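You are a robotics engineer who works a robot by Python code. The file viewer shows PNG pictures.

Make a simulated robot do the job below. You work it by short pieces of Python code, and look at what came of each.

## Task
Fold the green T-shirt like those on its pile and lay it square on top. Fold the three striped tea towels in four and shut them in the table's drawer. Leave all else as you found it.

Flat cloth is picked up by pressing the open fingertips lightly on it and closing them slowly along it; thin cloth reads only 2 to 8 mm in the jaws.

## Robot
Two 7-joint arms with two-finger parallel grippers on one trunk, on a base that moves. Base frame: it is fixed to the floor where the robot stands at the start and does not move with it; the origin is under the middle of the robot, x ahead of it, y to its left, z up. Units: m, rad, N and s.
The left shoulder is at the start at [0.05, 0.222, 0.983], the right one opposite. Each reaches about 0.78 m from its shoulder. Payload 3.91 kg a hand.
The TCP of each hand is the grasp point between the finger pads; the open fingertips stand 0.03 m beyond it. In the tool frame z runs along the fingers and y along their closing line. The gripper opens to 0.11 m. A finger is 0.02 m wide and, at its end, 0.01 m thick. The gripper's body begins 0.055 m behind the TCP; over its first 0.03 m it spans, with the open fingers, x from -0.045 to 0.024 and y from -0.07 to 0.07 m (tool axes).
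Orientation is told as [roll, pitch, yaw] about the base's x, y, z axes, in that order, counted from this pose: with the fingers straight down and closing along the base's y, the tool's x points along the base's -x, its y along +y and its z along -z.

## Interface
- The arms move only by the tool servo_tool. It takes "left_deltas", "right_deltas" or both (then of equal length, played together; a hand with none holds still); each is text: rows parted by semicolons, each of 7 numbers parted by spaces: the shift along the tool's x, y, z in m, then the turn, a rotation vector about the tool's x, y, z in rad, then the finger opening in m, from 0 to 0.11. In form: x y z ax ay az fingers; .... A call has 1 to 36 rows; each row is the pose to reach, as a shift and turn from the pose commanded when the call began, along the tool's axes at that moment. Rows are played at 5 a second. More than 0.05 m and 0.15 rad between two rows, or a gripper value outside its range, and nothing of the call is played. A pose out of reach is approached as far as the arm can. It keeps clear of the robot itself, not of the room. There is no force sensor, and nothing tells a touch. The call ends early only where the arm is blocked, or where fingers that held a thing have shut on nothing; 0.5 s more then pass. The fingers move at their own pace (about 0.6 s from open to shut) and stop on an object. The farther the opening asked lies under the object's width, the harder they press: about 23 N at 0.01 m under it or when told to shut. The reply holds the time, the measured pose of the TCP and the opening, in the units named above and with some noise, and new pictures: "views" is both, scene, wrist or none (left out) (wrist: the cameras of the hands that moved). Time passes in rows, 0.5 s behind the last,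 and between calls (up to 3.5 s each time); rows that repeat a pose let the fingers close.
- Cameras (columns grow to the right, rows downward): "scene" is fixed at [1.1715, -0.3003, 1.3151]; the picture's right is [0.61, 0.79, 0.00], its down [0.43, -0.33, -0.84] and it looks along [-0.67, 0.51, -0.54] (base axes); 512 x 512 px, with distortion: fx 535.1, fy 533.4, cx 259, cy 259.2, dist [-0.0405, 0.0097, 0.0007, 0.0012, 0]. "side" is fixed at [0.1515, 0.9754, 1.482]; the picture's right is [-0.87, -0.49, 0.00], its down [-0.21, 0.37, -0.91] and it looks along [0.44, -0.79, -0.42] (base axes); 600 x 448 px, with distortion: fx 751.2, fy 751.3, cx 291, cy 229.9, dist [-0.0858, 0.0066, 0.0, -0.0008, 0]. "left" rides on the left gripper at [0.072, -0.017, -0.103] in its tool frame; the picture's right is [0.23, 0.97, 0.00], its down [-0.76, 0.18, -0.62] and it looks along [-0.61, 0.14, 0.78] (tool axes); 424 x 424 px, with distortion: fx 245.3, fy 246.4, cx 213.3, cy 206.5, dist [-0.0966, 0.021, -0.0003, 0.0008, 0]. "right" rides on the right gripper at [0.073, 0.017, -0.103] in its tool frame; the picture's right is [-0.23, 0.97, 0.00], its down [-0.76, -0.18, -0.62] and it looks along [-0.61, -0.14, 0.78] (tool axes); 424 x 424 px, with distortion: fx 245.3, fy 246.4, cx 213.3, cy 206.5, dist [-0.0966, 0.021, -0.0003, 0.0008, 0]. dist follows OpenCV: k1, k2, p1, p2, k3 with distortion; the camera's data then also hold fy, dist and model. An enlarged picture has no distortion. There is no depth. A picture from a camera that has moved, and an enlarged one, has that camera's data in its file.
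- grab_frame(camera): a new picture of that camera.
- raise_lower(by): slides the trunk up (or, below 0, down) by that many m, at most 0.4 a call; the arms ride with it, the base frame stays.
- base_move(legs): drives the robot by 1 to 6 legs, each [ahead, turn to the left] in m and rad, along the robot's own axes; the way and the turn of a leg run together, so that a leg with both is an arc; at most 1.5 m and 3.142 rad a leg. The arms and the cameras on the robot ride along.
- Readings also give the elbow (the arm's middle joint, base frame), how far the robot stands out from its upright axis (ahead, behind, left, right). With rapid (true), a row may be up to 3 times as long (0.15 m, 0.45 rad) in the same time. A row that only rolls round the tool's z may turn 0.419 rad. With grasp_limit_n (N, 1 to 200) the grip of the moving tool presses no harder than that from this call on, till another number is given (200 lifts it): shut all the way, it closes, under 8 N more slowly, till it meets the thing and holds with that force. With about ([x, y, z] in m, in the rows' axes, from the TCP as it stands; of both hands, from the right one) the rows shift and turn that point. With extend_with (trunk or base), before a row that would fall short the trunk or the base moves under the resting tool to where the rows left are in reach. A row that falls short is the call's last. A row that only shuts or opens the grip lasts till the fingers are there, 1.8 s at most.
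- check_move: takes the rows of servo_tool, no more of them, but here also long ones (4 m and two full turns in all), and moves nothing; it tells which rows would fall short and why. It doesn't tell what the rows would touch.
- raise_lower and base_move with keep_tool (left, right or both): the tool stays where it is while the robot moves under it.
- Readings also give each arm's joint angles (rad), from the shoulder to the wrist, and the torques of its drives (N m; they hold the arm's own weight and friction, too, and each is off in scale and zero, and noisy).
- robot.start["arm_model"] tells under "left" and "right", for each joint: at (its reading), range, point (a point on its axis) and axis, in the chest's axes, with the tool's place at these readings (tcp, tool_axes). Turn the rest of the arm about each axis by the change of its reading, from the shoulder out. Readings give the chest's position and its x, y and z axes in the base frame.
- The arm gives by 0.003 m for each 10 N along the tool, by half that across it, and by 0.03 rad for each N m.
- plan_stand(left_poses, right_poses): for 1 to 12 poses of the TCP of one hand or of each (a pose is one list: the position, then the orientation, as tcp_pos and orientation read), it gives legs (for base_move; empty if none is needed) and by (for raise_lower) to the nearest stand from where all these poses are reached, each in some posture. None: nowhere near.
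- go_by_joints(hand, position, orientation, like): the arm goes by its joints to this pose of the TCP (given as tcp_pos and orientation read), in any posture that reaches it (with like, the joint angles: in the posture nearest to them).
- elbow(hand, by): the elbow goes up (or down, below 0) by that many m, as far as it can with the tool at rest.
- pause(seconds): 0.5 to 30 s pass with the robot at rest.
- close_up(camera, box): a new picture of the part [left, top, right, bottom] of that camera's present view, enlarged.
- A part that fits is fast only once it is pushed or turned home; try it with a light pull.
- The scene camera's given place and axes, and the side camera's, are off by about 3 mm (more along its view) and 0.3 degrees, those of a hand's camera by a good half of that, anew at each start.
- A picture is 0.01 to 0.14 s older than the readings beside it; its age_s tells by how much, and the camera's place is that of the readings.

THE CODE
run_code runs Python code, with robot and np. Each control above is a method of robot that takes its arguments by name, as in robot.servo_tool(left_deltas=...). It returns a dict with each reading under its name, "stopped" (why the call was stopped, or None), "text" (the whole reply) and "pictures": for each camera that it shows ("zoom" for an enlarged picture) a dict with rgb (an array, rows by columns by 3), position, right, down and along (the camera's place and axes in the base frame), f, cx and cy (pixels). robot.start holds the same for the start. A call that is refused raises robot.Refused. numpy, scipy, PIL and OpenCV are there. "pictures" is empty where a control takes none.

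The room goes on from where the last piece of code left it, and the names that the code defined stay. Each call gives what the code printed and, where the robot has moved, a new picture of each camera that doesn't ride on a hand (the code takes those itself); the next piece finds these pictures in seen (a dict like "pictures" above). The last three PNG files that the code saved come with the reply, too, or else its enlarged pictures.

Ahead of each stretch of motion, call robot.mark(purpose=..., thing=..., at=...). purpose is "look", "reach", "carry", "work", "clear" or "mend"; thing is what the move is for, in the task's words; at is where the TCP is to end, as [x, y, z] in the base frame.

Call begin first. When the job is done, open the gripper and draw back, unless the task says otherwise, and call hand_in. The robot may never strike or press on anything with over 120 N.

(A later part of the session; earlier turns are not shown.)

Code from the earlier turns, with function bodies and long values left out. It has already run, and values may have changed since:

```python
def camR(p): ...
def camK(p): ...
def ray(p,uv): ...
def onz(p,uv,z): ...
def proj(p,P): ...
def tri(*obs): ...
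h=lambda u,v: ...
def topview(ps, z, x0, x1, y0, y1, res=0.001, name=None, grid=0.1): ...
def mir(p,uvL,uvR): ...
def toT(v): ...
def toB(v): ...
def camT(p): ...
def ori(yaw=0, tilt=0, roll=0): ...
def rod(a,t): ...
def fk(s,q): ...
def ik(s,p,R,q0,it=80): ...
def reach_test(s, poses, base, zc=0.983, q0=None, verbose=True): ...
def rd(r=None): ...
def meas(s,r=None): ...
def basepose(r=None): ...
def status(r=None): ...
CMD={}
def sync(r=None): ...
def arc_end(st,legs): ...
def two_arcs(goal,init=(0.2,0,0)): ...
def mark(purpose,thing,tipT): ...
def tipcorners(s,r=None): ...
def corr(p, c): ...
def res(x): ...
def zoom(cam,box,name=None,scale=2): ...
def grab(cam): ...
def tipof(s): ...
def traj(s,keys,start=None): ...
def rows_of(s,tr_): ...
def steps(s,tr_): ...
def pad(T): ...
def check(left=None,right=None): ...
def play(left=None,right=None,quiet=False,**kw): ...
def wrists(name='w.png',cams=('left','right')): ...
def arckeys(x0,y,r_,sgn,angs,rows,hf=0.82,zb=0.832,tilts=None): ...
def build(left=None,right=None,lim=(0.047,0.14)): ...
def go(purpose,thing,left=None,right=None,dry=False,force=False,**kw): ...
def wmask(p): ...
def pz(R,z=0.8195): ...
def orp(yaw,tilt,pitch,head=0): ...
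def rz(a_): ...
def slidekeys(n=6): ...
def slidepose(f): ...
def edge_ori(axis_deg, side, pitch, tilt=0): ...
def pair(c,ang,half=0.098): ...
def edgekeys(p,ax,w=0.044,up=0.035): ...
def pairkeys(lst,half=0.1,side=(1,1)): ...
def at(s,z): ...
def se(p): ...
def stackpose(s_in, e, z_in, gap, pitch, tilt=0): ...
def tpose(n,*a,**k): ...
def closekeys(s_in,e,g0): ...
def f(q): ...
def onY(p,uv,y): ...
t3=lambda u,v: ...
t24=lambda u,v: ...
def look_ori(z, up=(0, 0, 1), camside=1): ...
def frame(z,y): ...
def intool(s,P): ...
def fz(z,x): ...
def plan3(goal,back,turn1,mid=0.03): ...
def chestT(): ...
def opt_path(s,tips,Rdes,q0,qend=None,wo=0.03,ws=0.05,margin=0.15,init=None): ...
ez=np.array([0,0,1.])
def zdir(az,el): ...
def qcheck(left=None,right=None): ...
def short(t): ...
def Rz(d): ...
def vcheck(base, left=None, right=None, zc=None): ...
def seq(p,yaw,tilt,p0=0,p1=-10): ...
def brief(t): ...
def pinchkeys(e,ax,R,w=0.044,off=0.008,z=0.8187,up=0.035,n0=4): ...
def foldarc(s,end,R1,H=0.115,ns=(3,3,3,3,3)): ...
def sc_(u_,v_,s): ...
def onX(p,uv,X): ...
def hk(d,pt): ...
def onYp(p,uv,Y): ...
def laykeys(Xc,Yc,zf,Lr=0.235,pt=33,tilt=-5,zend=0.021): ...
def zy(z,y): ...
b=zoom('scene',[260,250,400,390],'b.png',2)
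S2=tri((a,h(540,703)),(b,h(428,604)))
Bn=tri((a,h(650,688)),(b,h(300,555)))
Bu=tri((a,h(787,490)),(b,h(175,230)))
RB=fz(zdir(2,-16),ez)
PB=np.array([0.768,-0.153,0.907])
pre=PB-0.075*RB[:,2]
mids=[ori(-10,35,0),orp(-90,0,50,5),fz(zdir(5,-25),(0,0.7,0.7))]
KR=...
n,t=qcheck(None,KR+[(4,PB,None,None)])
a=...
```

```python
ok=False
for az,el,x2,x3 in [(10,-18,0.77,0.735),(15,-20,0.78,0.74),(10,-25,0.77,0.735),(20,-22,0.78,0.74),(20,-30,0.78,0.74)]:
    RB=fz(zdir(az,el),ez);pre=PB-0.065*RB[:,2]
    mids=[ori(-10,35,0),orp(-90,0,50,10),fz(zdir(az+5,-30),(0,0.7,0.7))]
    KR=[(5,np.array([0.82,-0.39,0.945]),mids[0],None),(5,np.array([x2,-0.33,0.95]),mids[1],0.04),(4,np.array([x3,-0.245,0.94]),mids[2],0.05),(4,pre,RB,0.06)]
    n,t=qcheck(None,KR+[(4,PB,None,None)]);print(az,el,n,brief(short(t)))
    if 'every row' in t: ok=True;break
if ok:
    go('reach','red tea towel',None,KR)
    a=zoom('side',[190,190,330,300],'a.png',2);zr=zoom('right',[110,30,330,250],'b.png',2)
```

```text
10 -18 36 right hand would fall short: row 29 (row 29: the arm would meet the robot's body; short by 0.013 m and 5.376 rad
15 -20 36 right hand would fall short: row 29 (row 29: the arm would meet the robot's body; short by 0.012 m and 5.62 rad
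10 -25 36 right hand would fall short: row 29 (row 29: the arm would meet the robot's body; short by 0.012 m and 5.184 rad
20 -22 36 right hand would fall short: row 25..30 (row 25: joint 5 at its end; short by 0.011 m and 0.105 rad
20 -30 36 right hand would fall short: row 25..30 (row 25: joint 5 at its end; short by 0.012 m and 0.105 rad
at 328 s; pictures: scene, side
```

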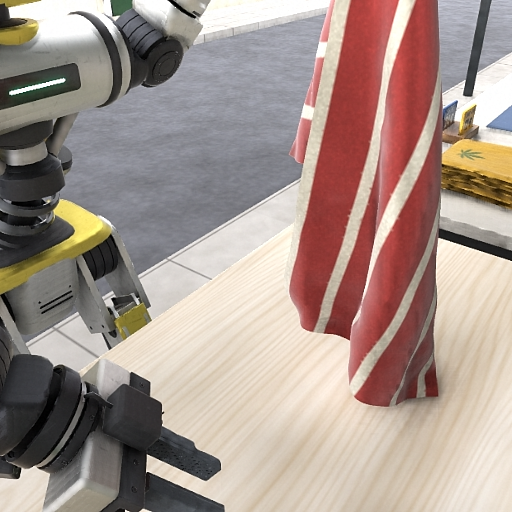

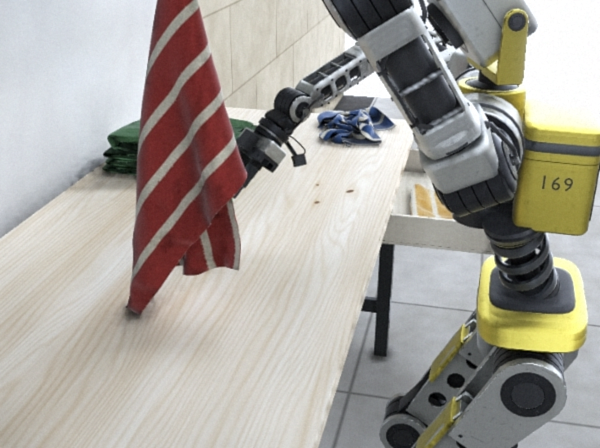

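```python
for az,el in [(5,-32),(15,-32),(25,-30),(5,-38),(15,-38),(25,-36),(5,-45),(15,-45),(35,-30)]:
    RB=fz(zdir(az,el),ez);pre=PB-0.065*RB[:,2]
    mids=[ori(-10,30,0),orp(-90,0,35,15),fz(zdir(az+10,el-12),(0,0.7,0.7))]
    KR=[(5,np.array([0.81,-0.39,0.945]),mids[0],None),(5,np.array([0.76,-0.33,0.95]),mids[1],0.04),(4,np.array([0.73,-0.245,0.95]),mids[2],0.05),(4,pre,RB,0.06)]
    n,t=qcheck(None,KR+[(4,PB,None,None)]);print(az,el,n,brief(short(t)))
```

```text
5 -32 36 right hand would fall short: row 28..36 (row 28: the arm would meet the robot's body; short by 0.003 m and 1.152 rad
15 -32 36 right hand would fall short: row 29..36 (row 29: the arm would meet the robot's body; short by 0.002 m and 0.873 rad
25 -30 35 right hand would fall short: row 29..35 (row 29: joint 5 at its end; short by 0.011 m and 5.585 rad
5 -38 37 right hand would fall short: row 28..36 (row 28: the arm would meet the robot's body; short by 0.003 m and 1.187 rad
15 -38 36 right hand would fall short: row 29..36 (row 29: the arm would meet the robot's body; short by 0.002 m and 0.855 rad
25 -36 35 right hand would fall short: row 29..35 (row 29: the arm would meet the robot's body; short by 0.001 m and 0.576 rad
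5 -45 36 right hand would fall short: row 27..36 (row 27: the arm would meet the robot's body; short by 0.003 m and 1.449 rad
15 -45 35 right hand would fall short: row 28..35 (row 28: the arm would meet the robot's body; short by 0.002 m and 0.96 rad
35 -30 34 right hand would fall short: row 29..34 (row 29: joint 5, 7 at its end; short by 0.002 m and 0.541 rad
at 328 s; pictures: scene, side
```

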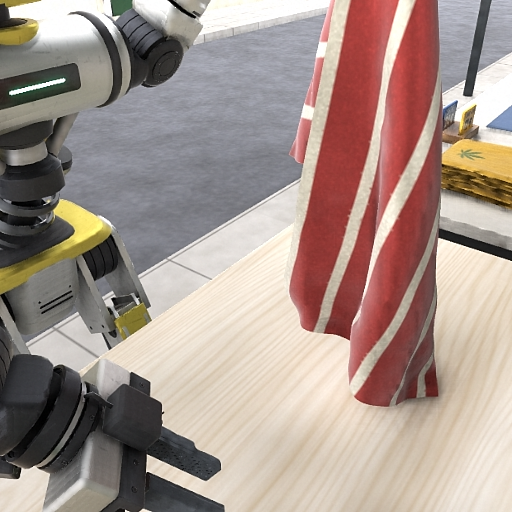

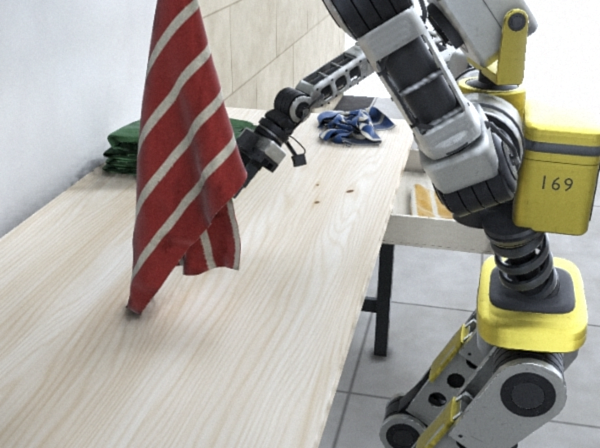

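```python
RL1=orp(90,-15,58)
RB=fz(zdir(78,-25),ez);PB=np.array([0.835,-0.28,0.907])
KL=[(14,np.array([0.83,-0.205,1.39]),RL1,None)]
KR=[(7,np.array([0.83,-0.45,0.94]),ori(-25,10,25),None),(7,PB-0.14*RB[:,2]+[0,0,-0.02],RB,0.055)]
n,t=qcheck(KL+[(4,None,None,None)],KR+[(4,PB,None,None)]);print(n,brief(short(t)))
if 'every row' in t:
    go('reach','red tea towel',KL,KR)
    a=zoom('side',[150,130,330,300],'a.png',2);b=zoom('scene',[130,200,430,500],'b.png',2);W=wrists()
```

```text
29 every row is in reach
rows 25 {'left': array([0.006, 0.138]), 'right': array([0.006, 0.14 ])}
every row is in reach
left tip [ 0.8304 -0.2051  1.3902] yaw/tilt/roll [ 76.9  -7.7 -59. ] w 0.0021 q [ 2.6   0.46 -1.7   1.48 -1.42  1.24 -0.57] elb [0.54 0.09 1.38]
right tip [ 0.8087 -0.4043  0.9462] yaw/tilt/roll [-102.3  -65.1   -0.3] w 0.0551 q [ 1.56  1.09 -1.92  1.66 -0.3   0.75 -1.63] elb [ 0.53 -0.72  1.14]
t 333.7 base [ 0.3338 -0.2423 -1.3844] chest z 1.1462 stopped: None
lag {'left': array([ 0.0004, -0.0001,  0.0001]), 'right': array([ 0.0001, -0.0002, -0.    ])}
at 335 s; pictures: scene, side, a.png, b.png, w.png
```

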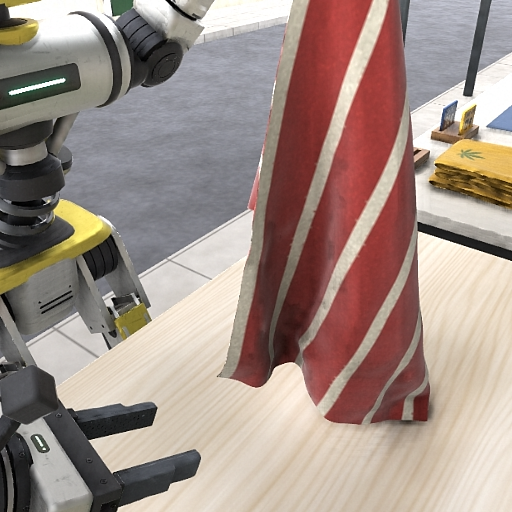

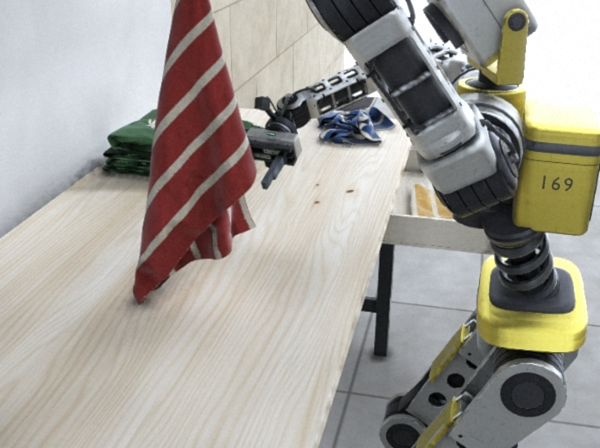

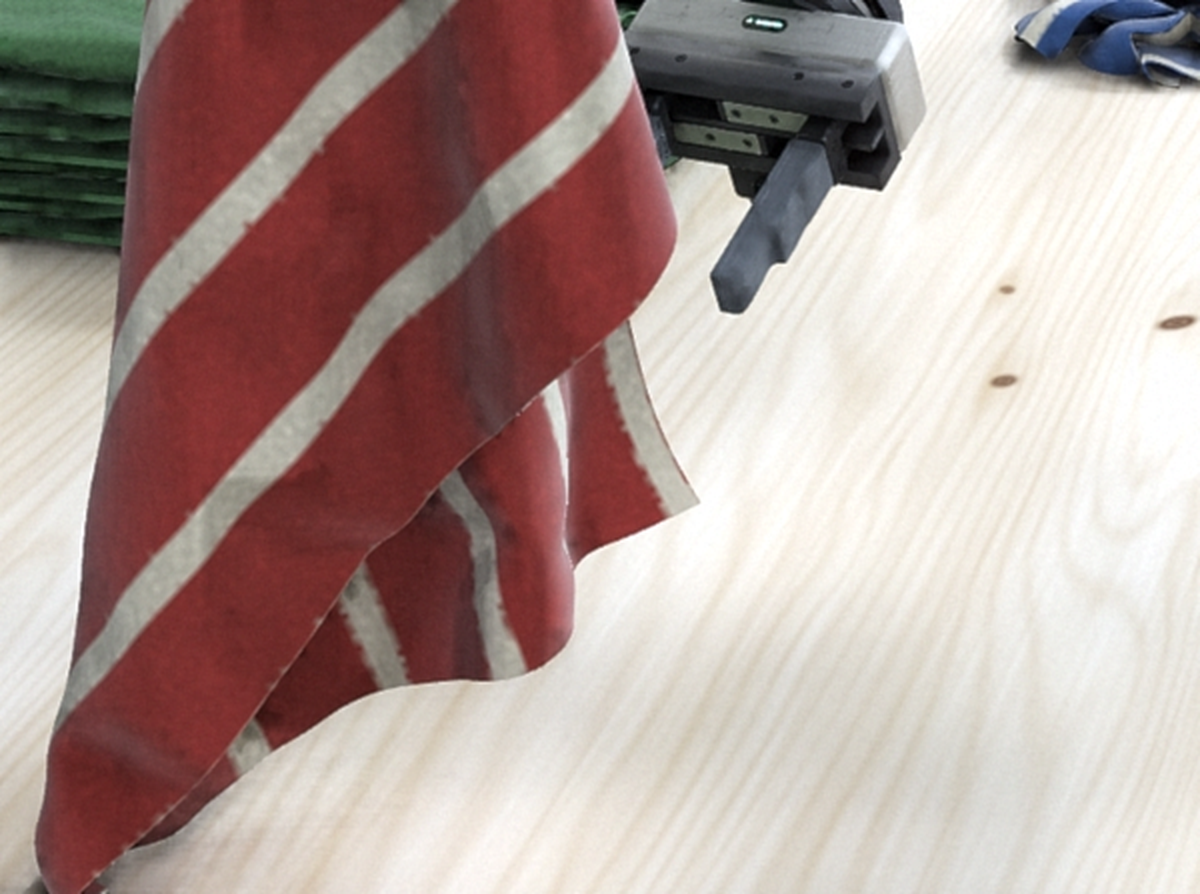

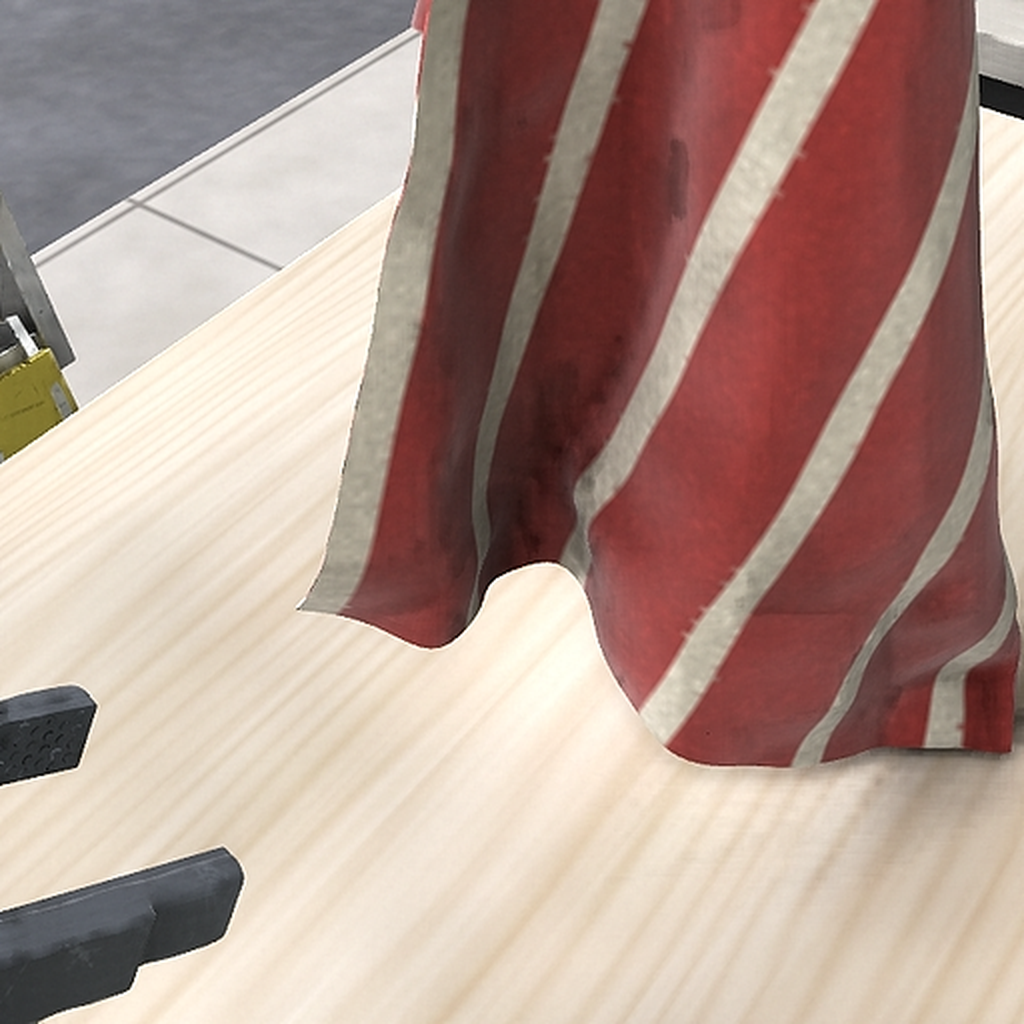

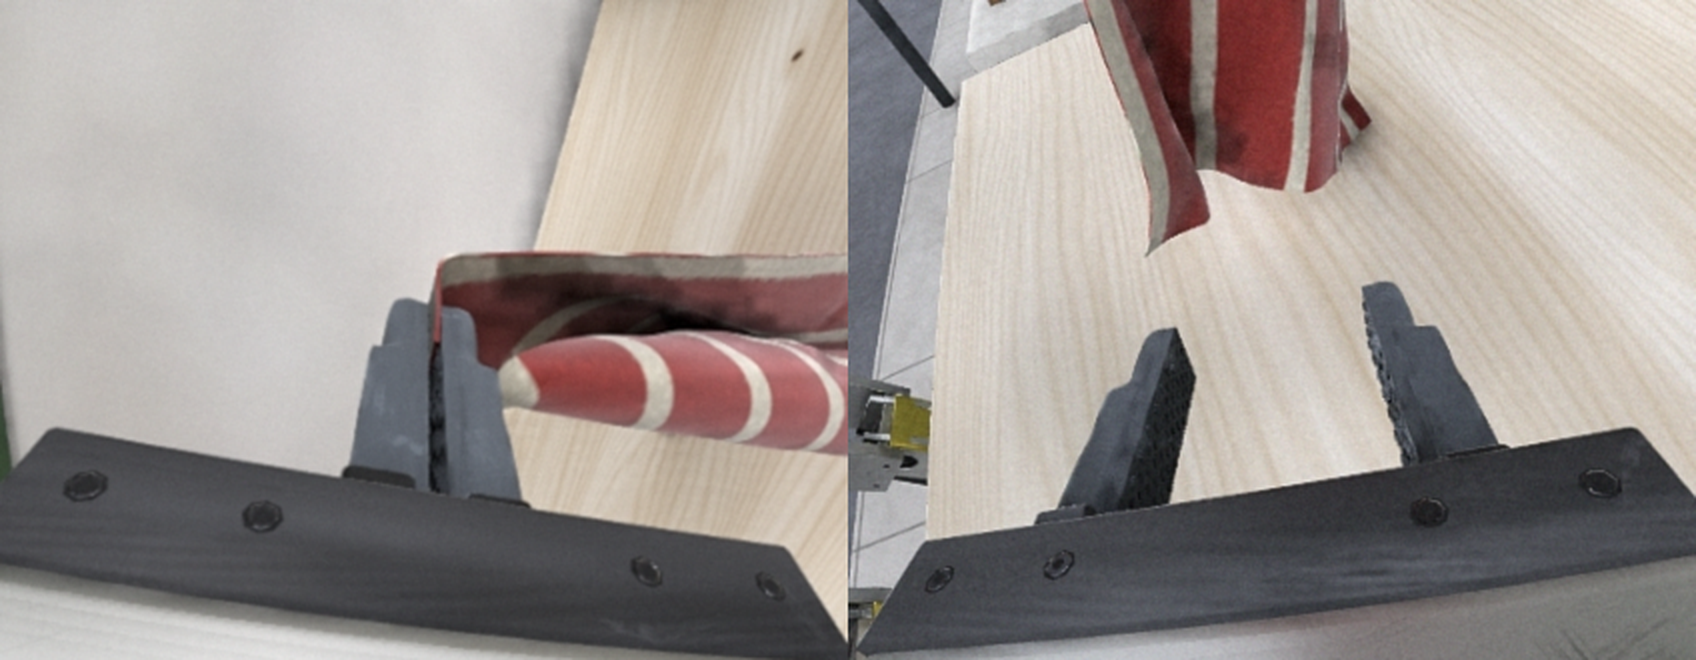

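```python
a=zoom('side',[215,185,285,245],'a.png',2);b=zoom('scene',[190,310,290,410],'b.png',2);zr=zoom('right',[110,40,220,150],'w.png',2)
```

```text
at 335 s; pictures: a.png, b.png, w.png
```

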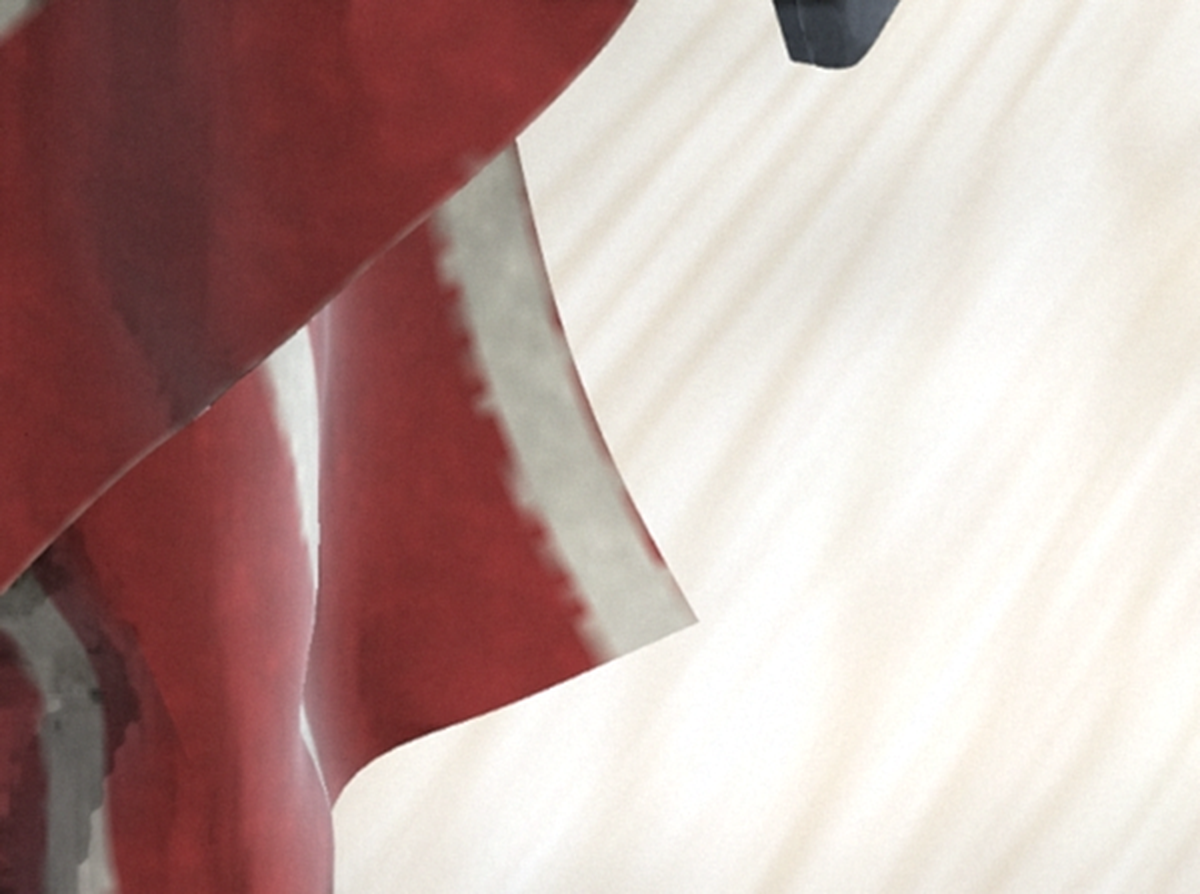

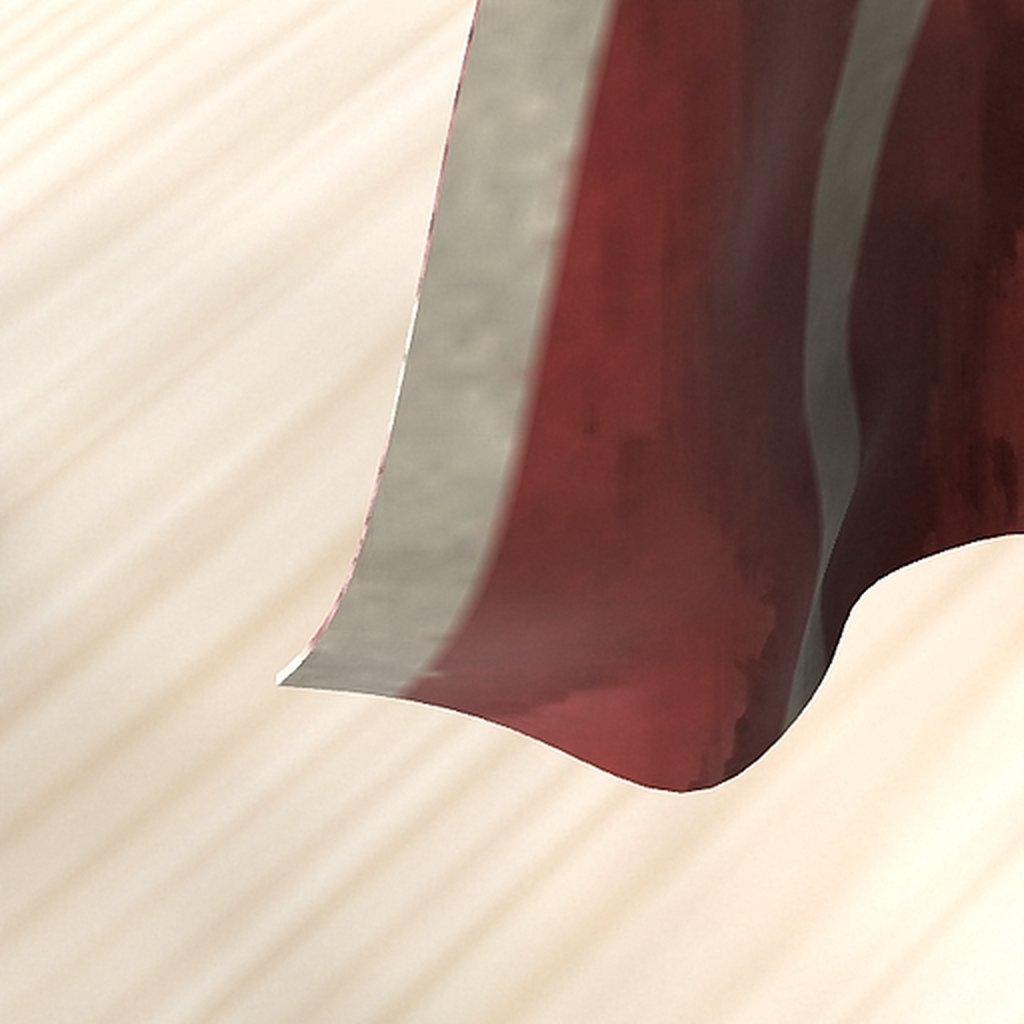

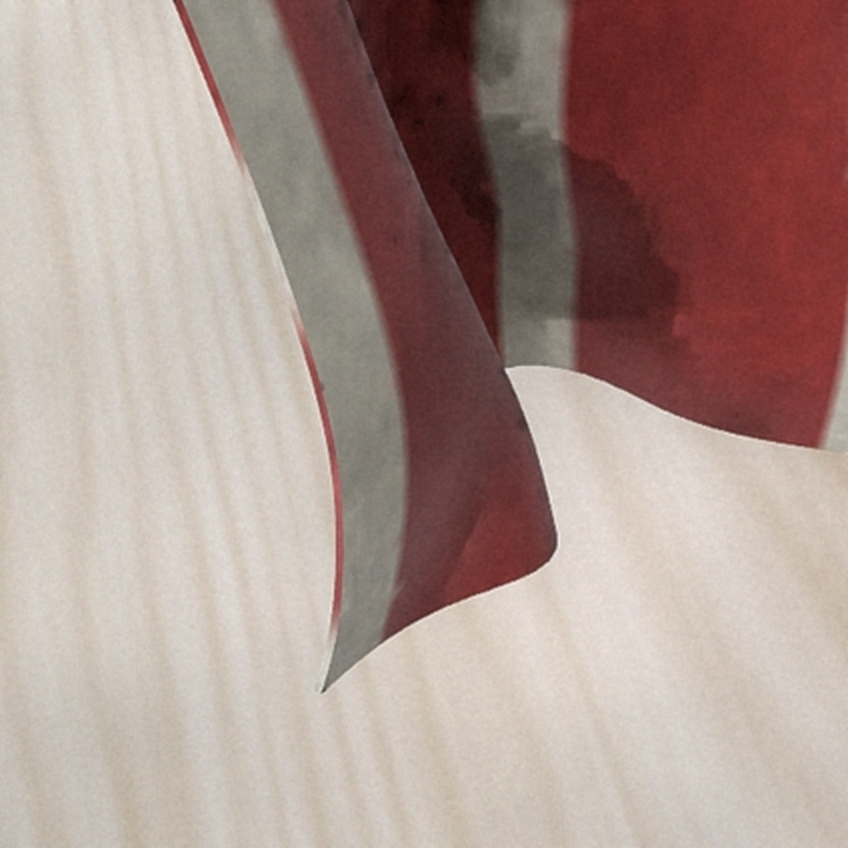

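```python
B=tri((a,h(698,622)),(b,h(278,683)),(zr,h(322,692)));print(B)
def epi(p,uv,q,curve):
    # point of `curve` (pixels in q) that best matches pixel uv of p
    c=np.array(curve,float);t=np.linspace(0,len(c)-1,200);C_=np.c_[np.interp(t,np.arange(len(c)),c[:,0]),np.interp(t,np.arange(len(c)),c[:,1])]
    best=min((tri((p,h(*uv)),(q,h(*x))) for x in C_),key=lambda r:sum(r[1]));return np.round(best[0],4),best[1]
wedge=[(322,692),(333,620),(336,500),(320,400),(290,300),(240,165),(175,0)]
hem=[(322,692),(383,640),(460,602),(530,576),(556,545)]
for uv in [(350,580),(385,450),(420,280)]:print('white',epi(b,uv,zr,wedge))
for uv in [(400,695),(520,733),(620,777),(690,792)]:print('hem',epi(b,uv,zr,hem),epi(b,uv,a,[(698,622),(600,665),(480,715),(380,755),(335,800)]))
```

```text
(array([ 0.7639, -0.3008,  0.904 ]), [0.0008, 0.0007, 0.0011])
white (array([ 0.7736, -0.2997,  0.9226]), [0.0, 0.0])
white (array([ 0.7819, -0.3027,  0.9471]), [0.0, 0.0])
white (array([ 0.7848, -0.2997,  0.9683]), [0.0001, 0.0001])
hem (array([ 0.7763, -0.296 ,  0.9051]), [0.0, 0.0]) (array([ 0.7737, -0.2931,  0.9011]), [0.0, 0.0])
hem (array([ 0.7865, -0.2891,  0.9002]), [0.0, 0.0]) (array([ 0.7846, -0.2868,  0.8972]), [0.0, 0.0])
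hem (array([ 0.7973, -0.2863,  0.8989]), [0.0003, 0.0003]) (array([ 0.7944, -0.2825,  0.8933]), [0.0, 0.0])
hem (array([ 0.797 , -0.2742,  0.8878]), [0.0013, 0.0013]) (array([ 0.8001, -0.2781,  0.8911]), [0.0, 0.0])
at 335 s; pictures: none, as the robot has not moved
```

```python
PB=np.array([0.784,-0.286,0.911])
for az,el in [(45,-22),(52,-22),(58,-24),(65,-25)]:
    RB=fz(zdir(az,el),(0.15,-0.15,1))
    KR=[(5,PB-0.06*RB[:,2],RB,0.038),(4,PB,None,0.038)]
    KR2=[(5,np.array([0.79,-0.34,1.05]),orp(-90,-30,35),None),(5,np.array([0.80,-0.40,1.23]),orp(-90,-10,30),None)]
    n,t=qcheck(None,KR+KR2);print(az,el,n,brief(short(t)))
    if 'every row' in t:
        go('reach','red tea towel',None,KR)
        b=zoom('scene',[170,300,300,430],'b.png',2);zr=zoom('right',[130,70,290,230],'w.png',2);break
```

```text
45 -22 28 right hand would fall short: row 21..28 (row 21: joint 3, 7 at its end; short by 0.011 m and 0.052 rad
52 -22 26 right hand would fall short: row 19..26 (row 19: joint 3, 7 at its end; short by 0.013 m and 0.07 rad
58 -24 25 every row is in reach
rows 9 {'right': array([0.026, 0.121])}
every row is in reach
left tip [ 0.8302 -0.2051  1.3902] yaw/tilt/roll [ 76.9  -7.7 -59. ] w 0.0021 q [ 2.6   0.46 -1.7   1.48 -1.42  1.24 -0.57] elb [0.54 0.09 1.38]
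right tip [ 0.7836 -0.2856  0.9114] yaw/tilt/roll [-151.7  -62.9  -27.1] w 0.0382 q [ 1.52  0.9  -2.06  2.07 -0.36 -0.18 -1.2 ] elb [ 0.57 -0.69  1.13]
t 337.5 base [ 0.3338 -0.2423 -1.3844] chest z 1.1462 stopped: None
lag {'right': array([-0.0003,  0.0004,  0.0004])}
at 338 s; pictures: scene, side, b.png, w.png
```

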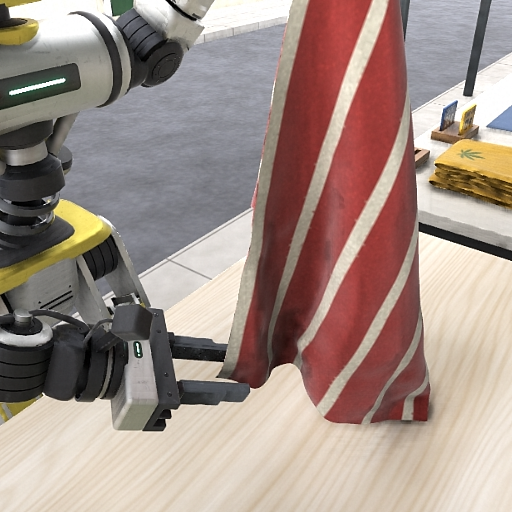

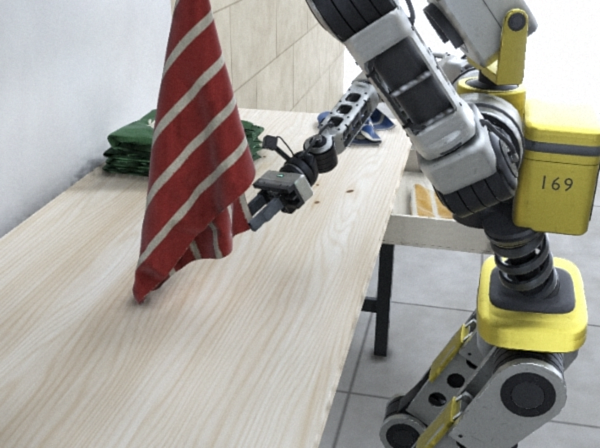

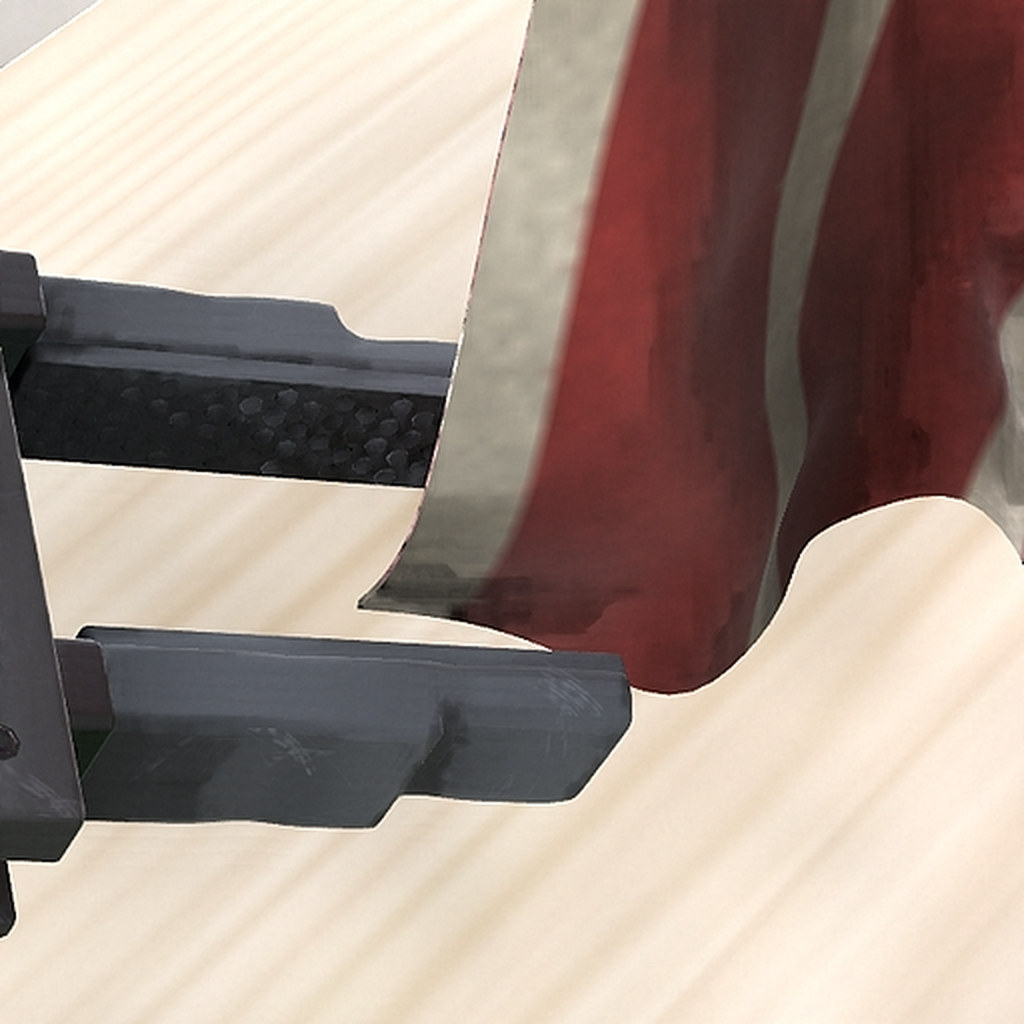

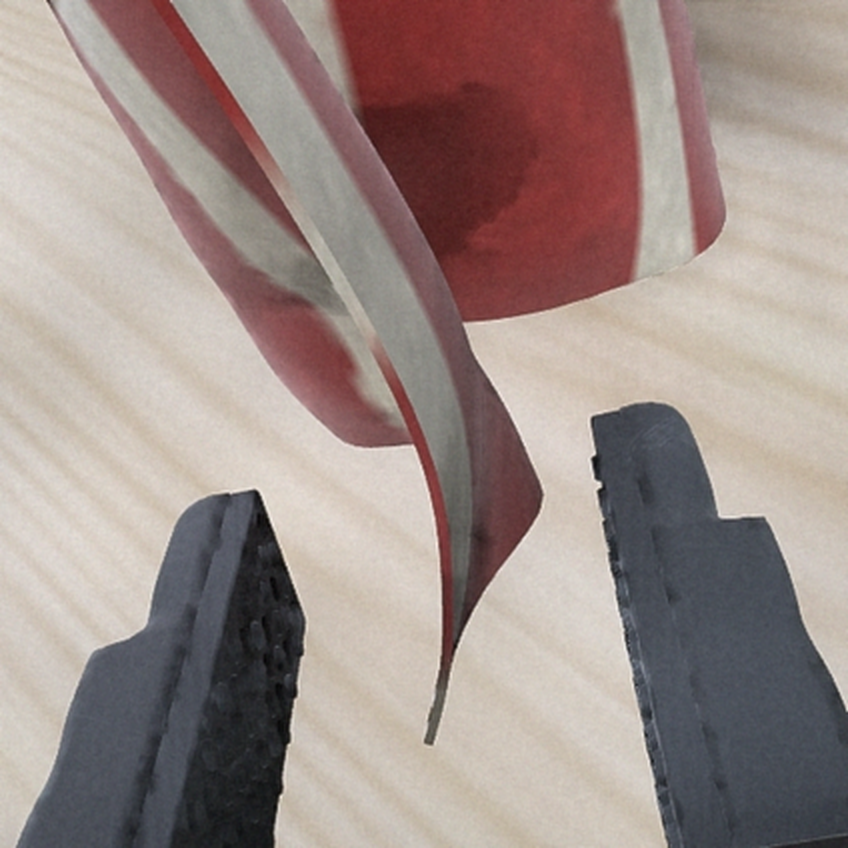

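```python
t0=tipof('right');Rr=CMD['right'][1]
def spreadkeys(tl,pl):
    KL=[(2,None,None,None),(1,None,None,None),(4,np.array([0.83,-0.13,1.375]),orp(90,-28,55),None),(4,np.array([0.83,-0.01,1.305]),orp(90,(tl-28)/2,(55+pl)/2),None),(5,np.array([0.83,0.073,1.24]),orp(90,tl,pl),None)]
    KR=[(2,t0+0.003*Rr[:,2],None,0.0),(1,None,None,0.0),(4,np.array([0.79,-0.33,1.0]),orp(-90,-32,35),None),(4,np.array([0.81,-0.385,1.14]),orp(-90,-12,30),None),(5,np.array([0.83,-0.395,1.24]),orp(-90,0,30),None)]
    return KL,KR
for tl,pl in [(-62,40),(-55,40),(-50,45),(-45,45)]:
    KL,KR=spreadkeys(tl,pl);n,t=qcheck(KL,KR);print(tl,pl,n,brief(short(t)))
    if 'every row' in t:
        go('work','red tea towel',KL,KR)
        a=zoom('side',[100,0,400,300],'a.png',2);b=zoom('scene',[0,0,512,512],'b.png',2);W=wrists();break
```

```text
-62 40 22 right hand would fall short: row 14..22 (row 14: joint 3, 7 at its end; short by 0.031 m and 0.087 rad
-55 40 22 right hand would fall short: row 14..22 (row 14: joint 3, 7 at its end; short by 0.031 m and 0.087 rad
-50 45 22 right hand would fall short: row 14..22 (row 14: joint 3, 7 at its end; short by 0.031 m and 0.087 rad
-45 45 22 right hand would fall short: row 14..22 (row 14: joint 3, 7 at its end; short by 0.031 m and 0.087 rad
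at 338 s; pictures: scene, side
```

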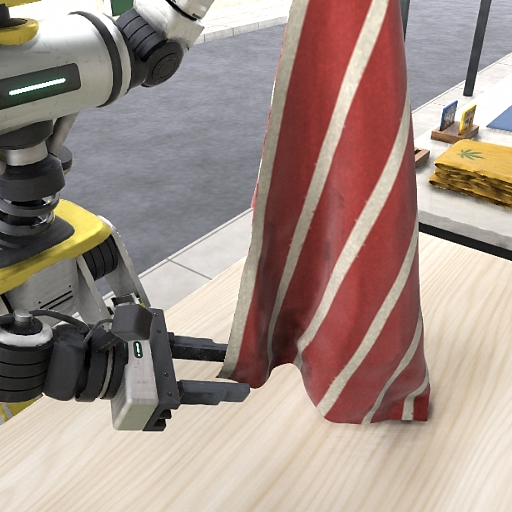

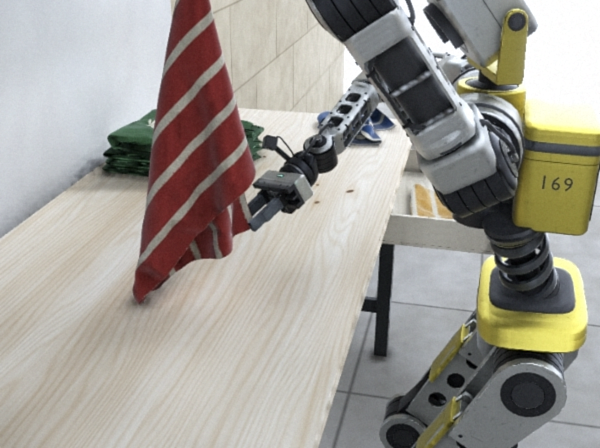

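```python
done=False
for t1,p1_,t2 in [(-55,30,-30),(-50,20,-25),(-60,20,-35),(-45,15,-25),(-62,40,-40)]:
  for tl,pl in [(-62,40),(-52,42)]:
    KL,KR=spreadkeys(tl,pl)
    KR[2]=(4,KR[2][1],orp(-90,t1,p1_),None);KR[3]=(4,KR[3][1],orp(-90,t2,25),None)
    n,t=qcheck(KL,KR);print(t1,p1_,t2,tl,pl,n,brief(short(t)))
    if 'every row' in t: done=True;break
  if done:break
if done:
    go('work','red tea towel',KL,KR)
    a=zoom('side',[100,0,400,300],'a.png',2);b=zoom('scene',[0,0,512,512],'b.png',2);W=wrists()
```

```text
-55 30 -30 -62 40 21 every row is in reach
rows 21 {'left': array([0.044, 0.087]), 'right': array([0.046, 0.125])}
every row is in reach
left tip [0.8304 0.073  1.2408] yaw/tilt/roll [ 39.5 -42.6 -60.6] w 0.0021 q [ 1.96  1.23 -1.49  1.22 -0.52  1.46 -1.78] elb [0.51 0.25 1.19]
right tip [ 0.8296 -0.3953  1.2399] yaw/tilt/roll [-90.1   0.1  30.1] w 0.0021 q [ 2.62  0.49 -2.1   1.53 -1.08  1.35 -0.73] elb [ 0.52 -0.59  1.38]
t 342.3 base [ 0.3338 -0.2423 -1.3844] chest z 1.1462 stopped: None
lag {'left': array([0.0005, 0.0001, 0.0008]), 'right': array([-0.0005, -0.0002, -0.0001])}
at 344 s; pictures: scene, side, a.png, b.png, w.png
```

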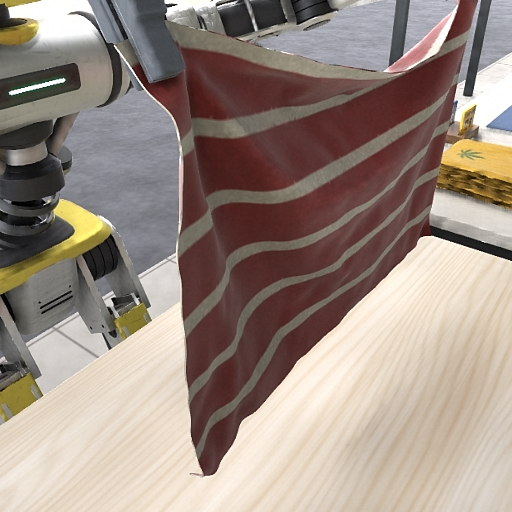

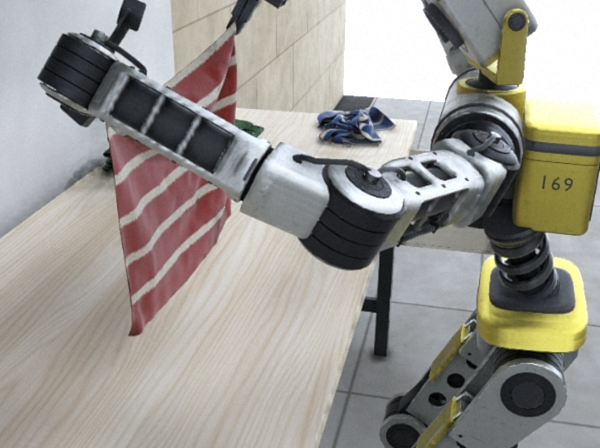

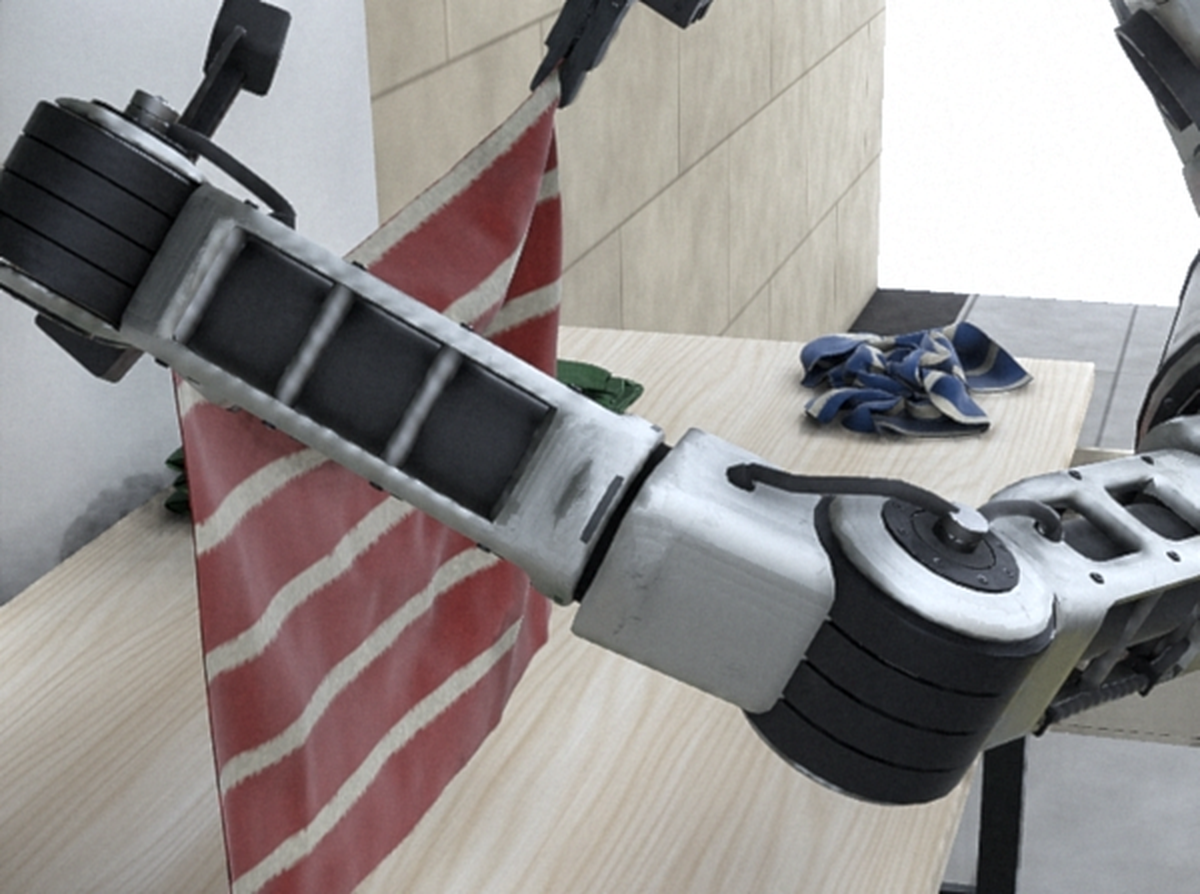

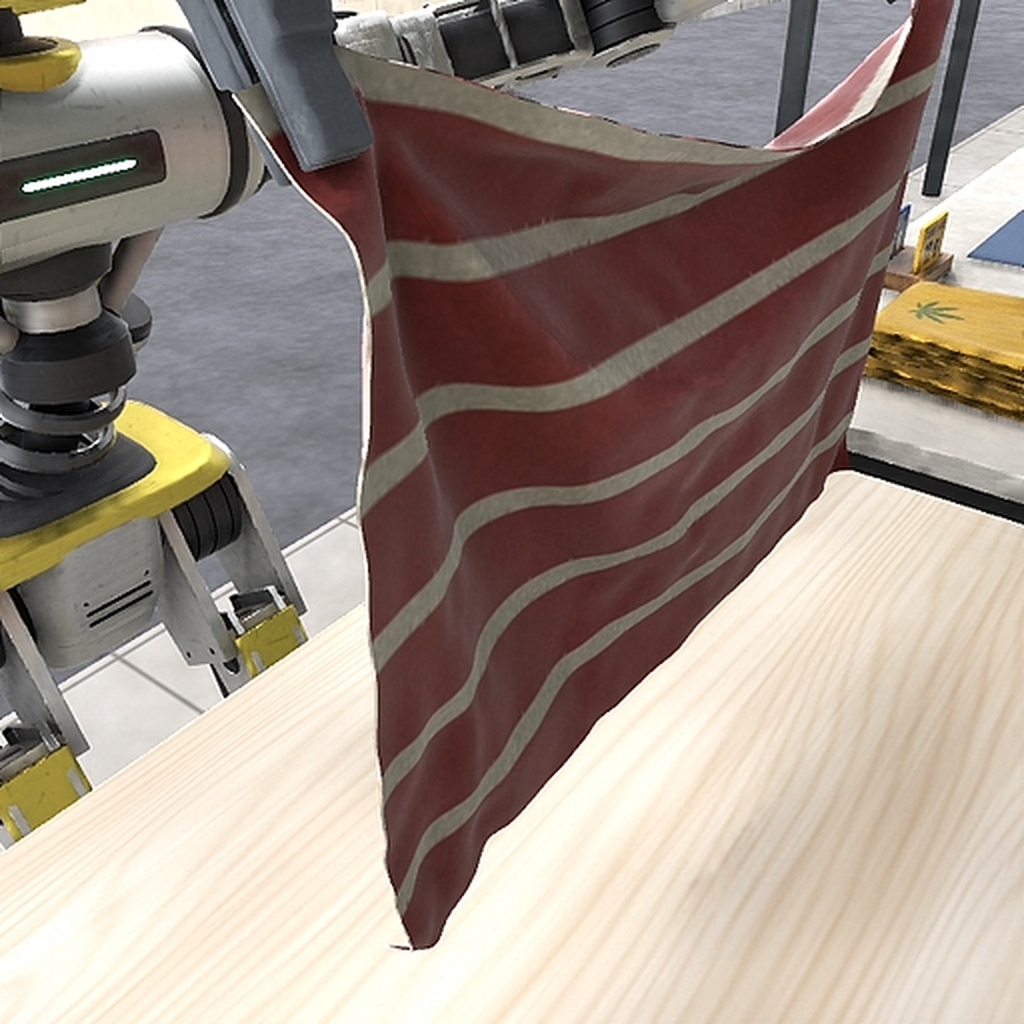

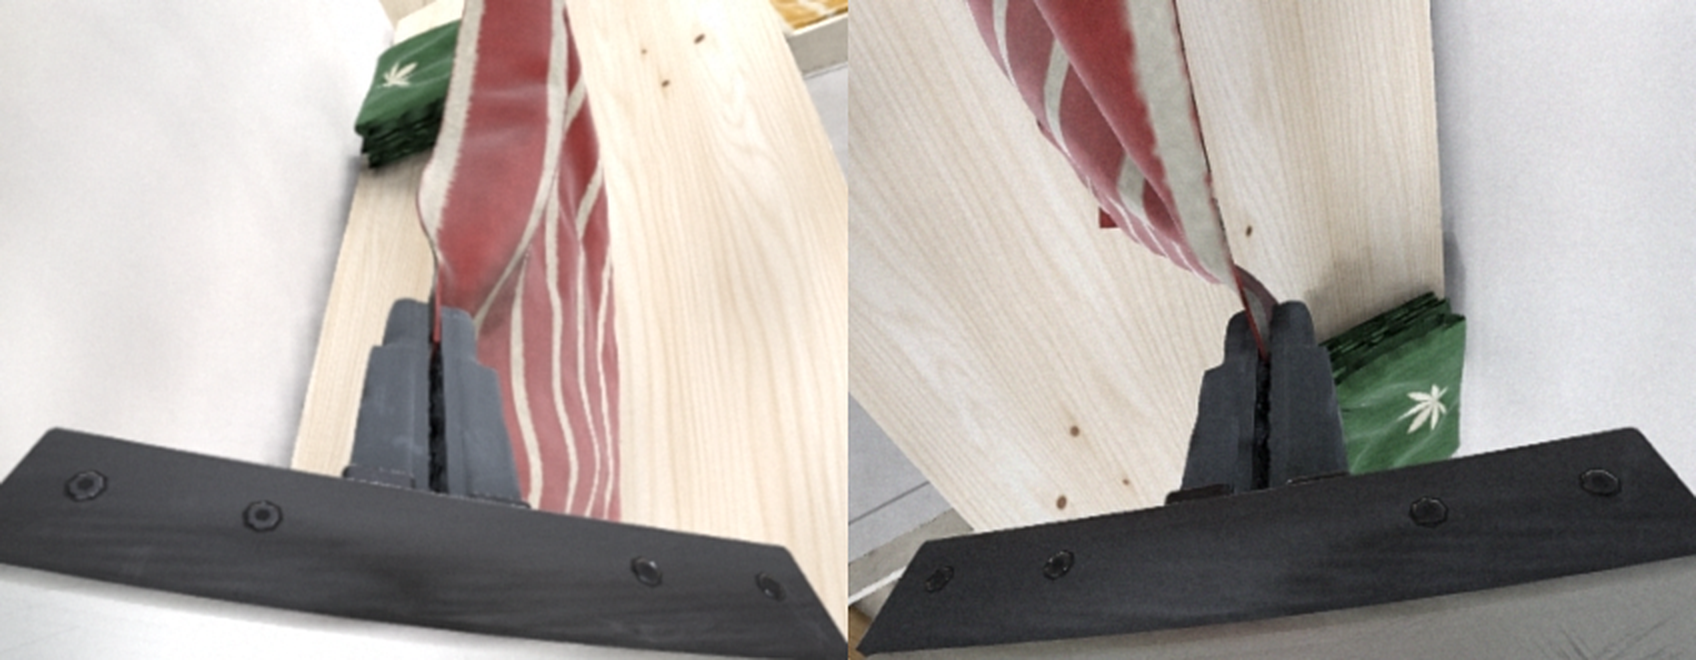

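```python
a=zoom('side',[105,200,265,345],'a.png',2);b=zoom('scene',[150,200,460,510],'b.png',2)
```

```text
at 344 s; pictures: a.png, b.png
```

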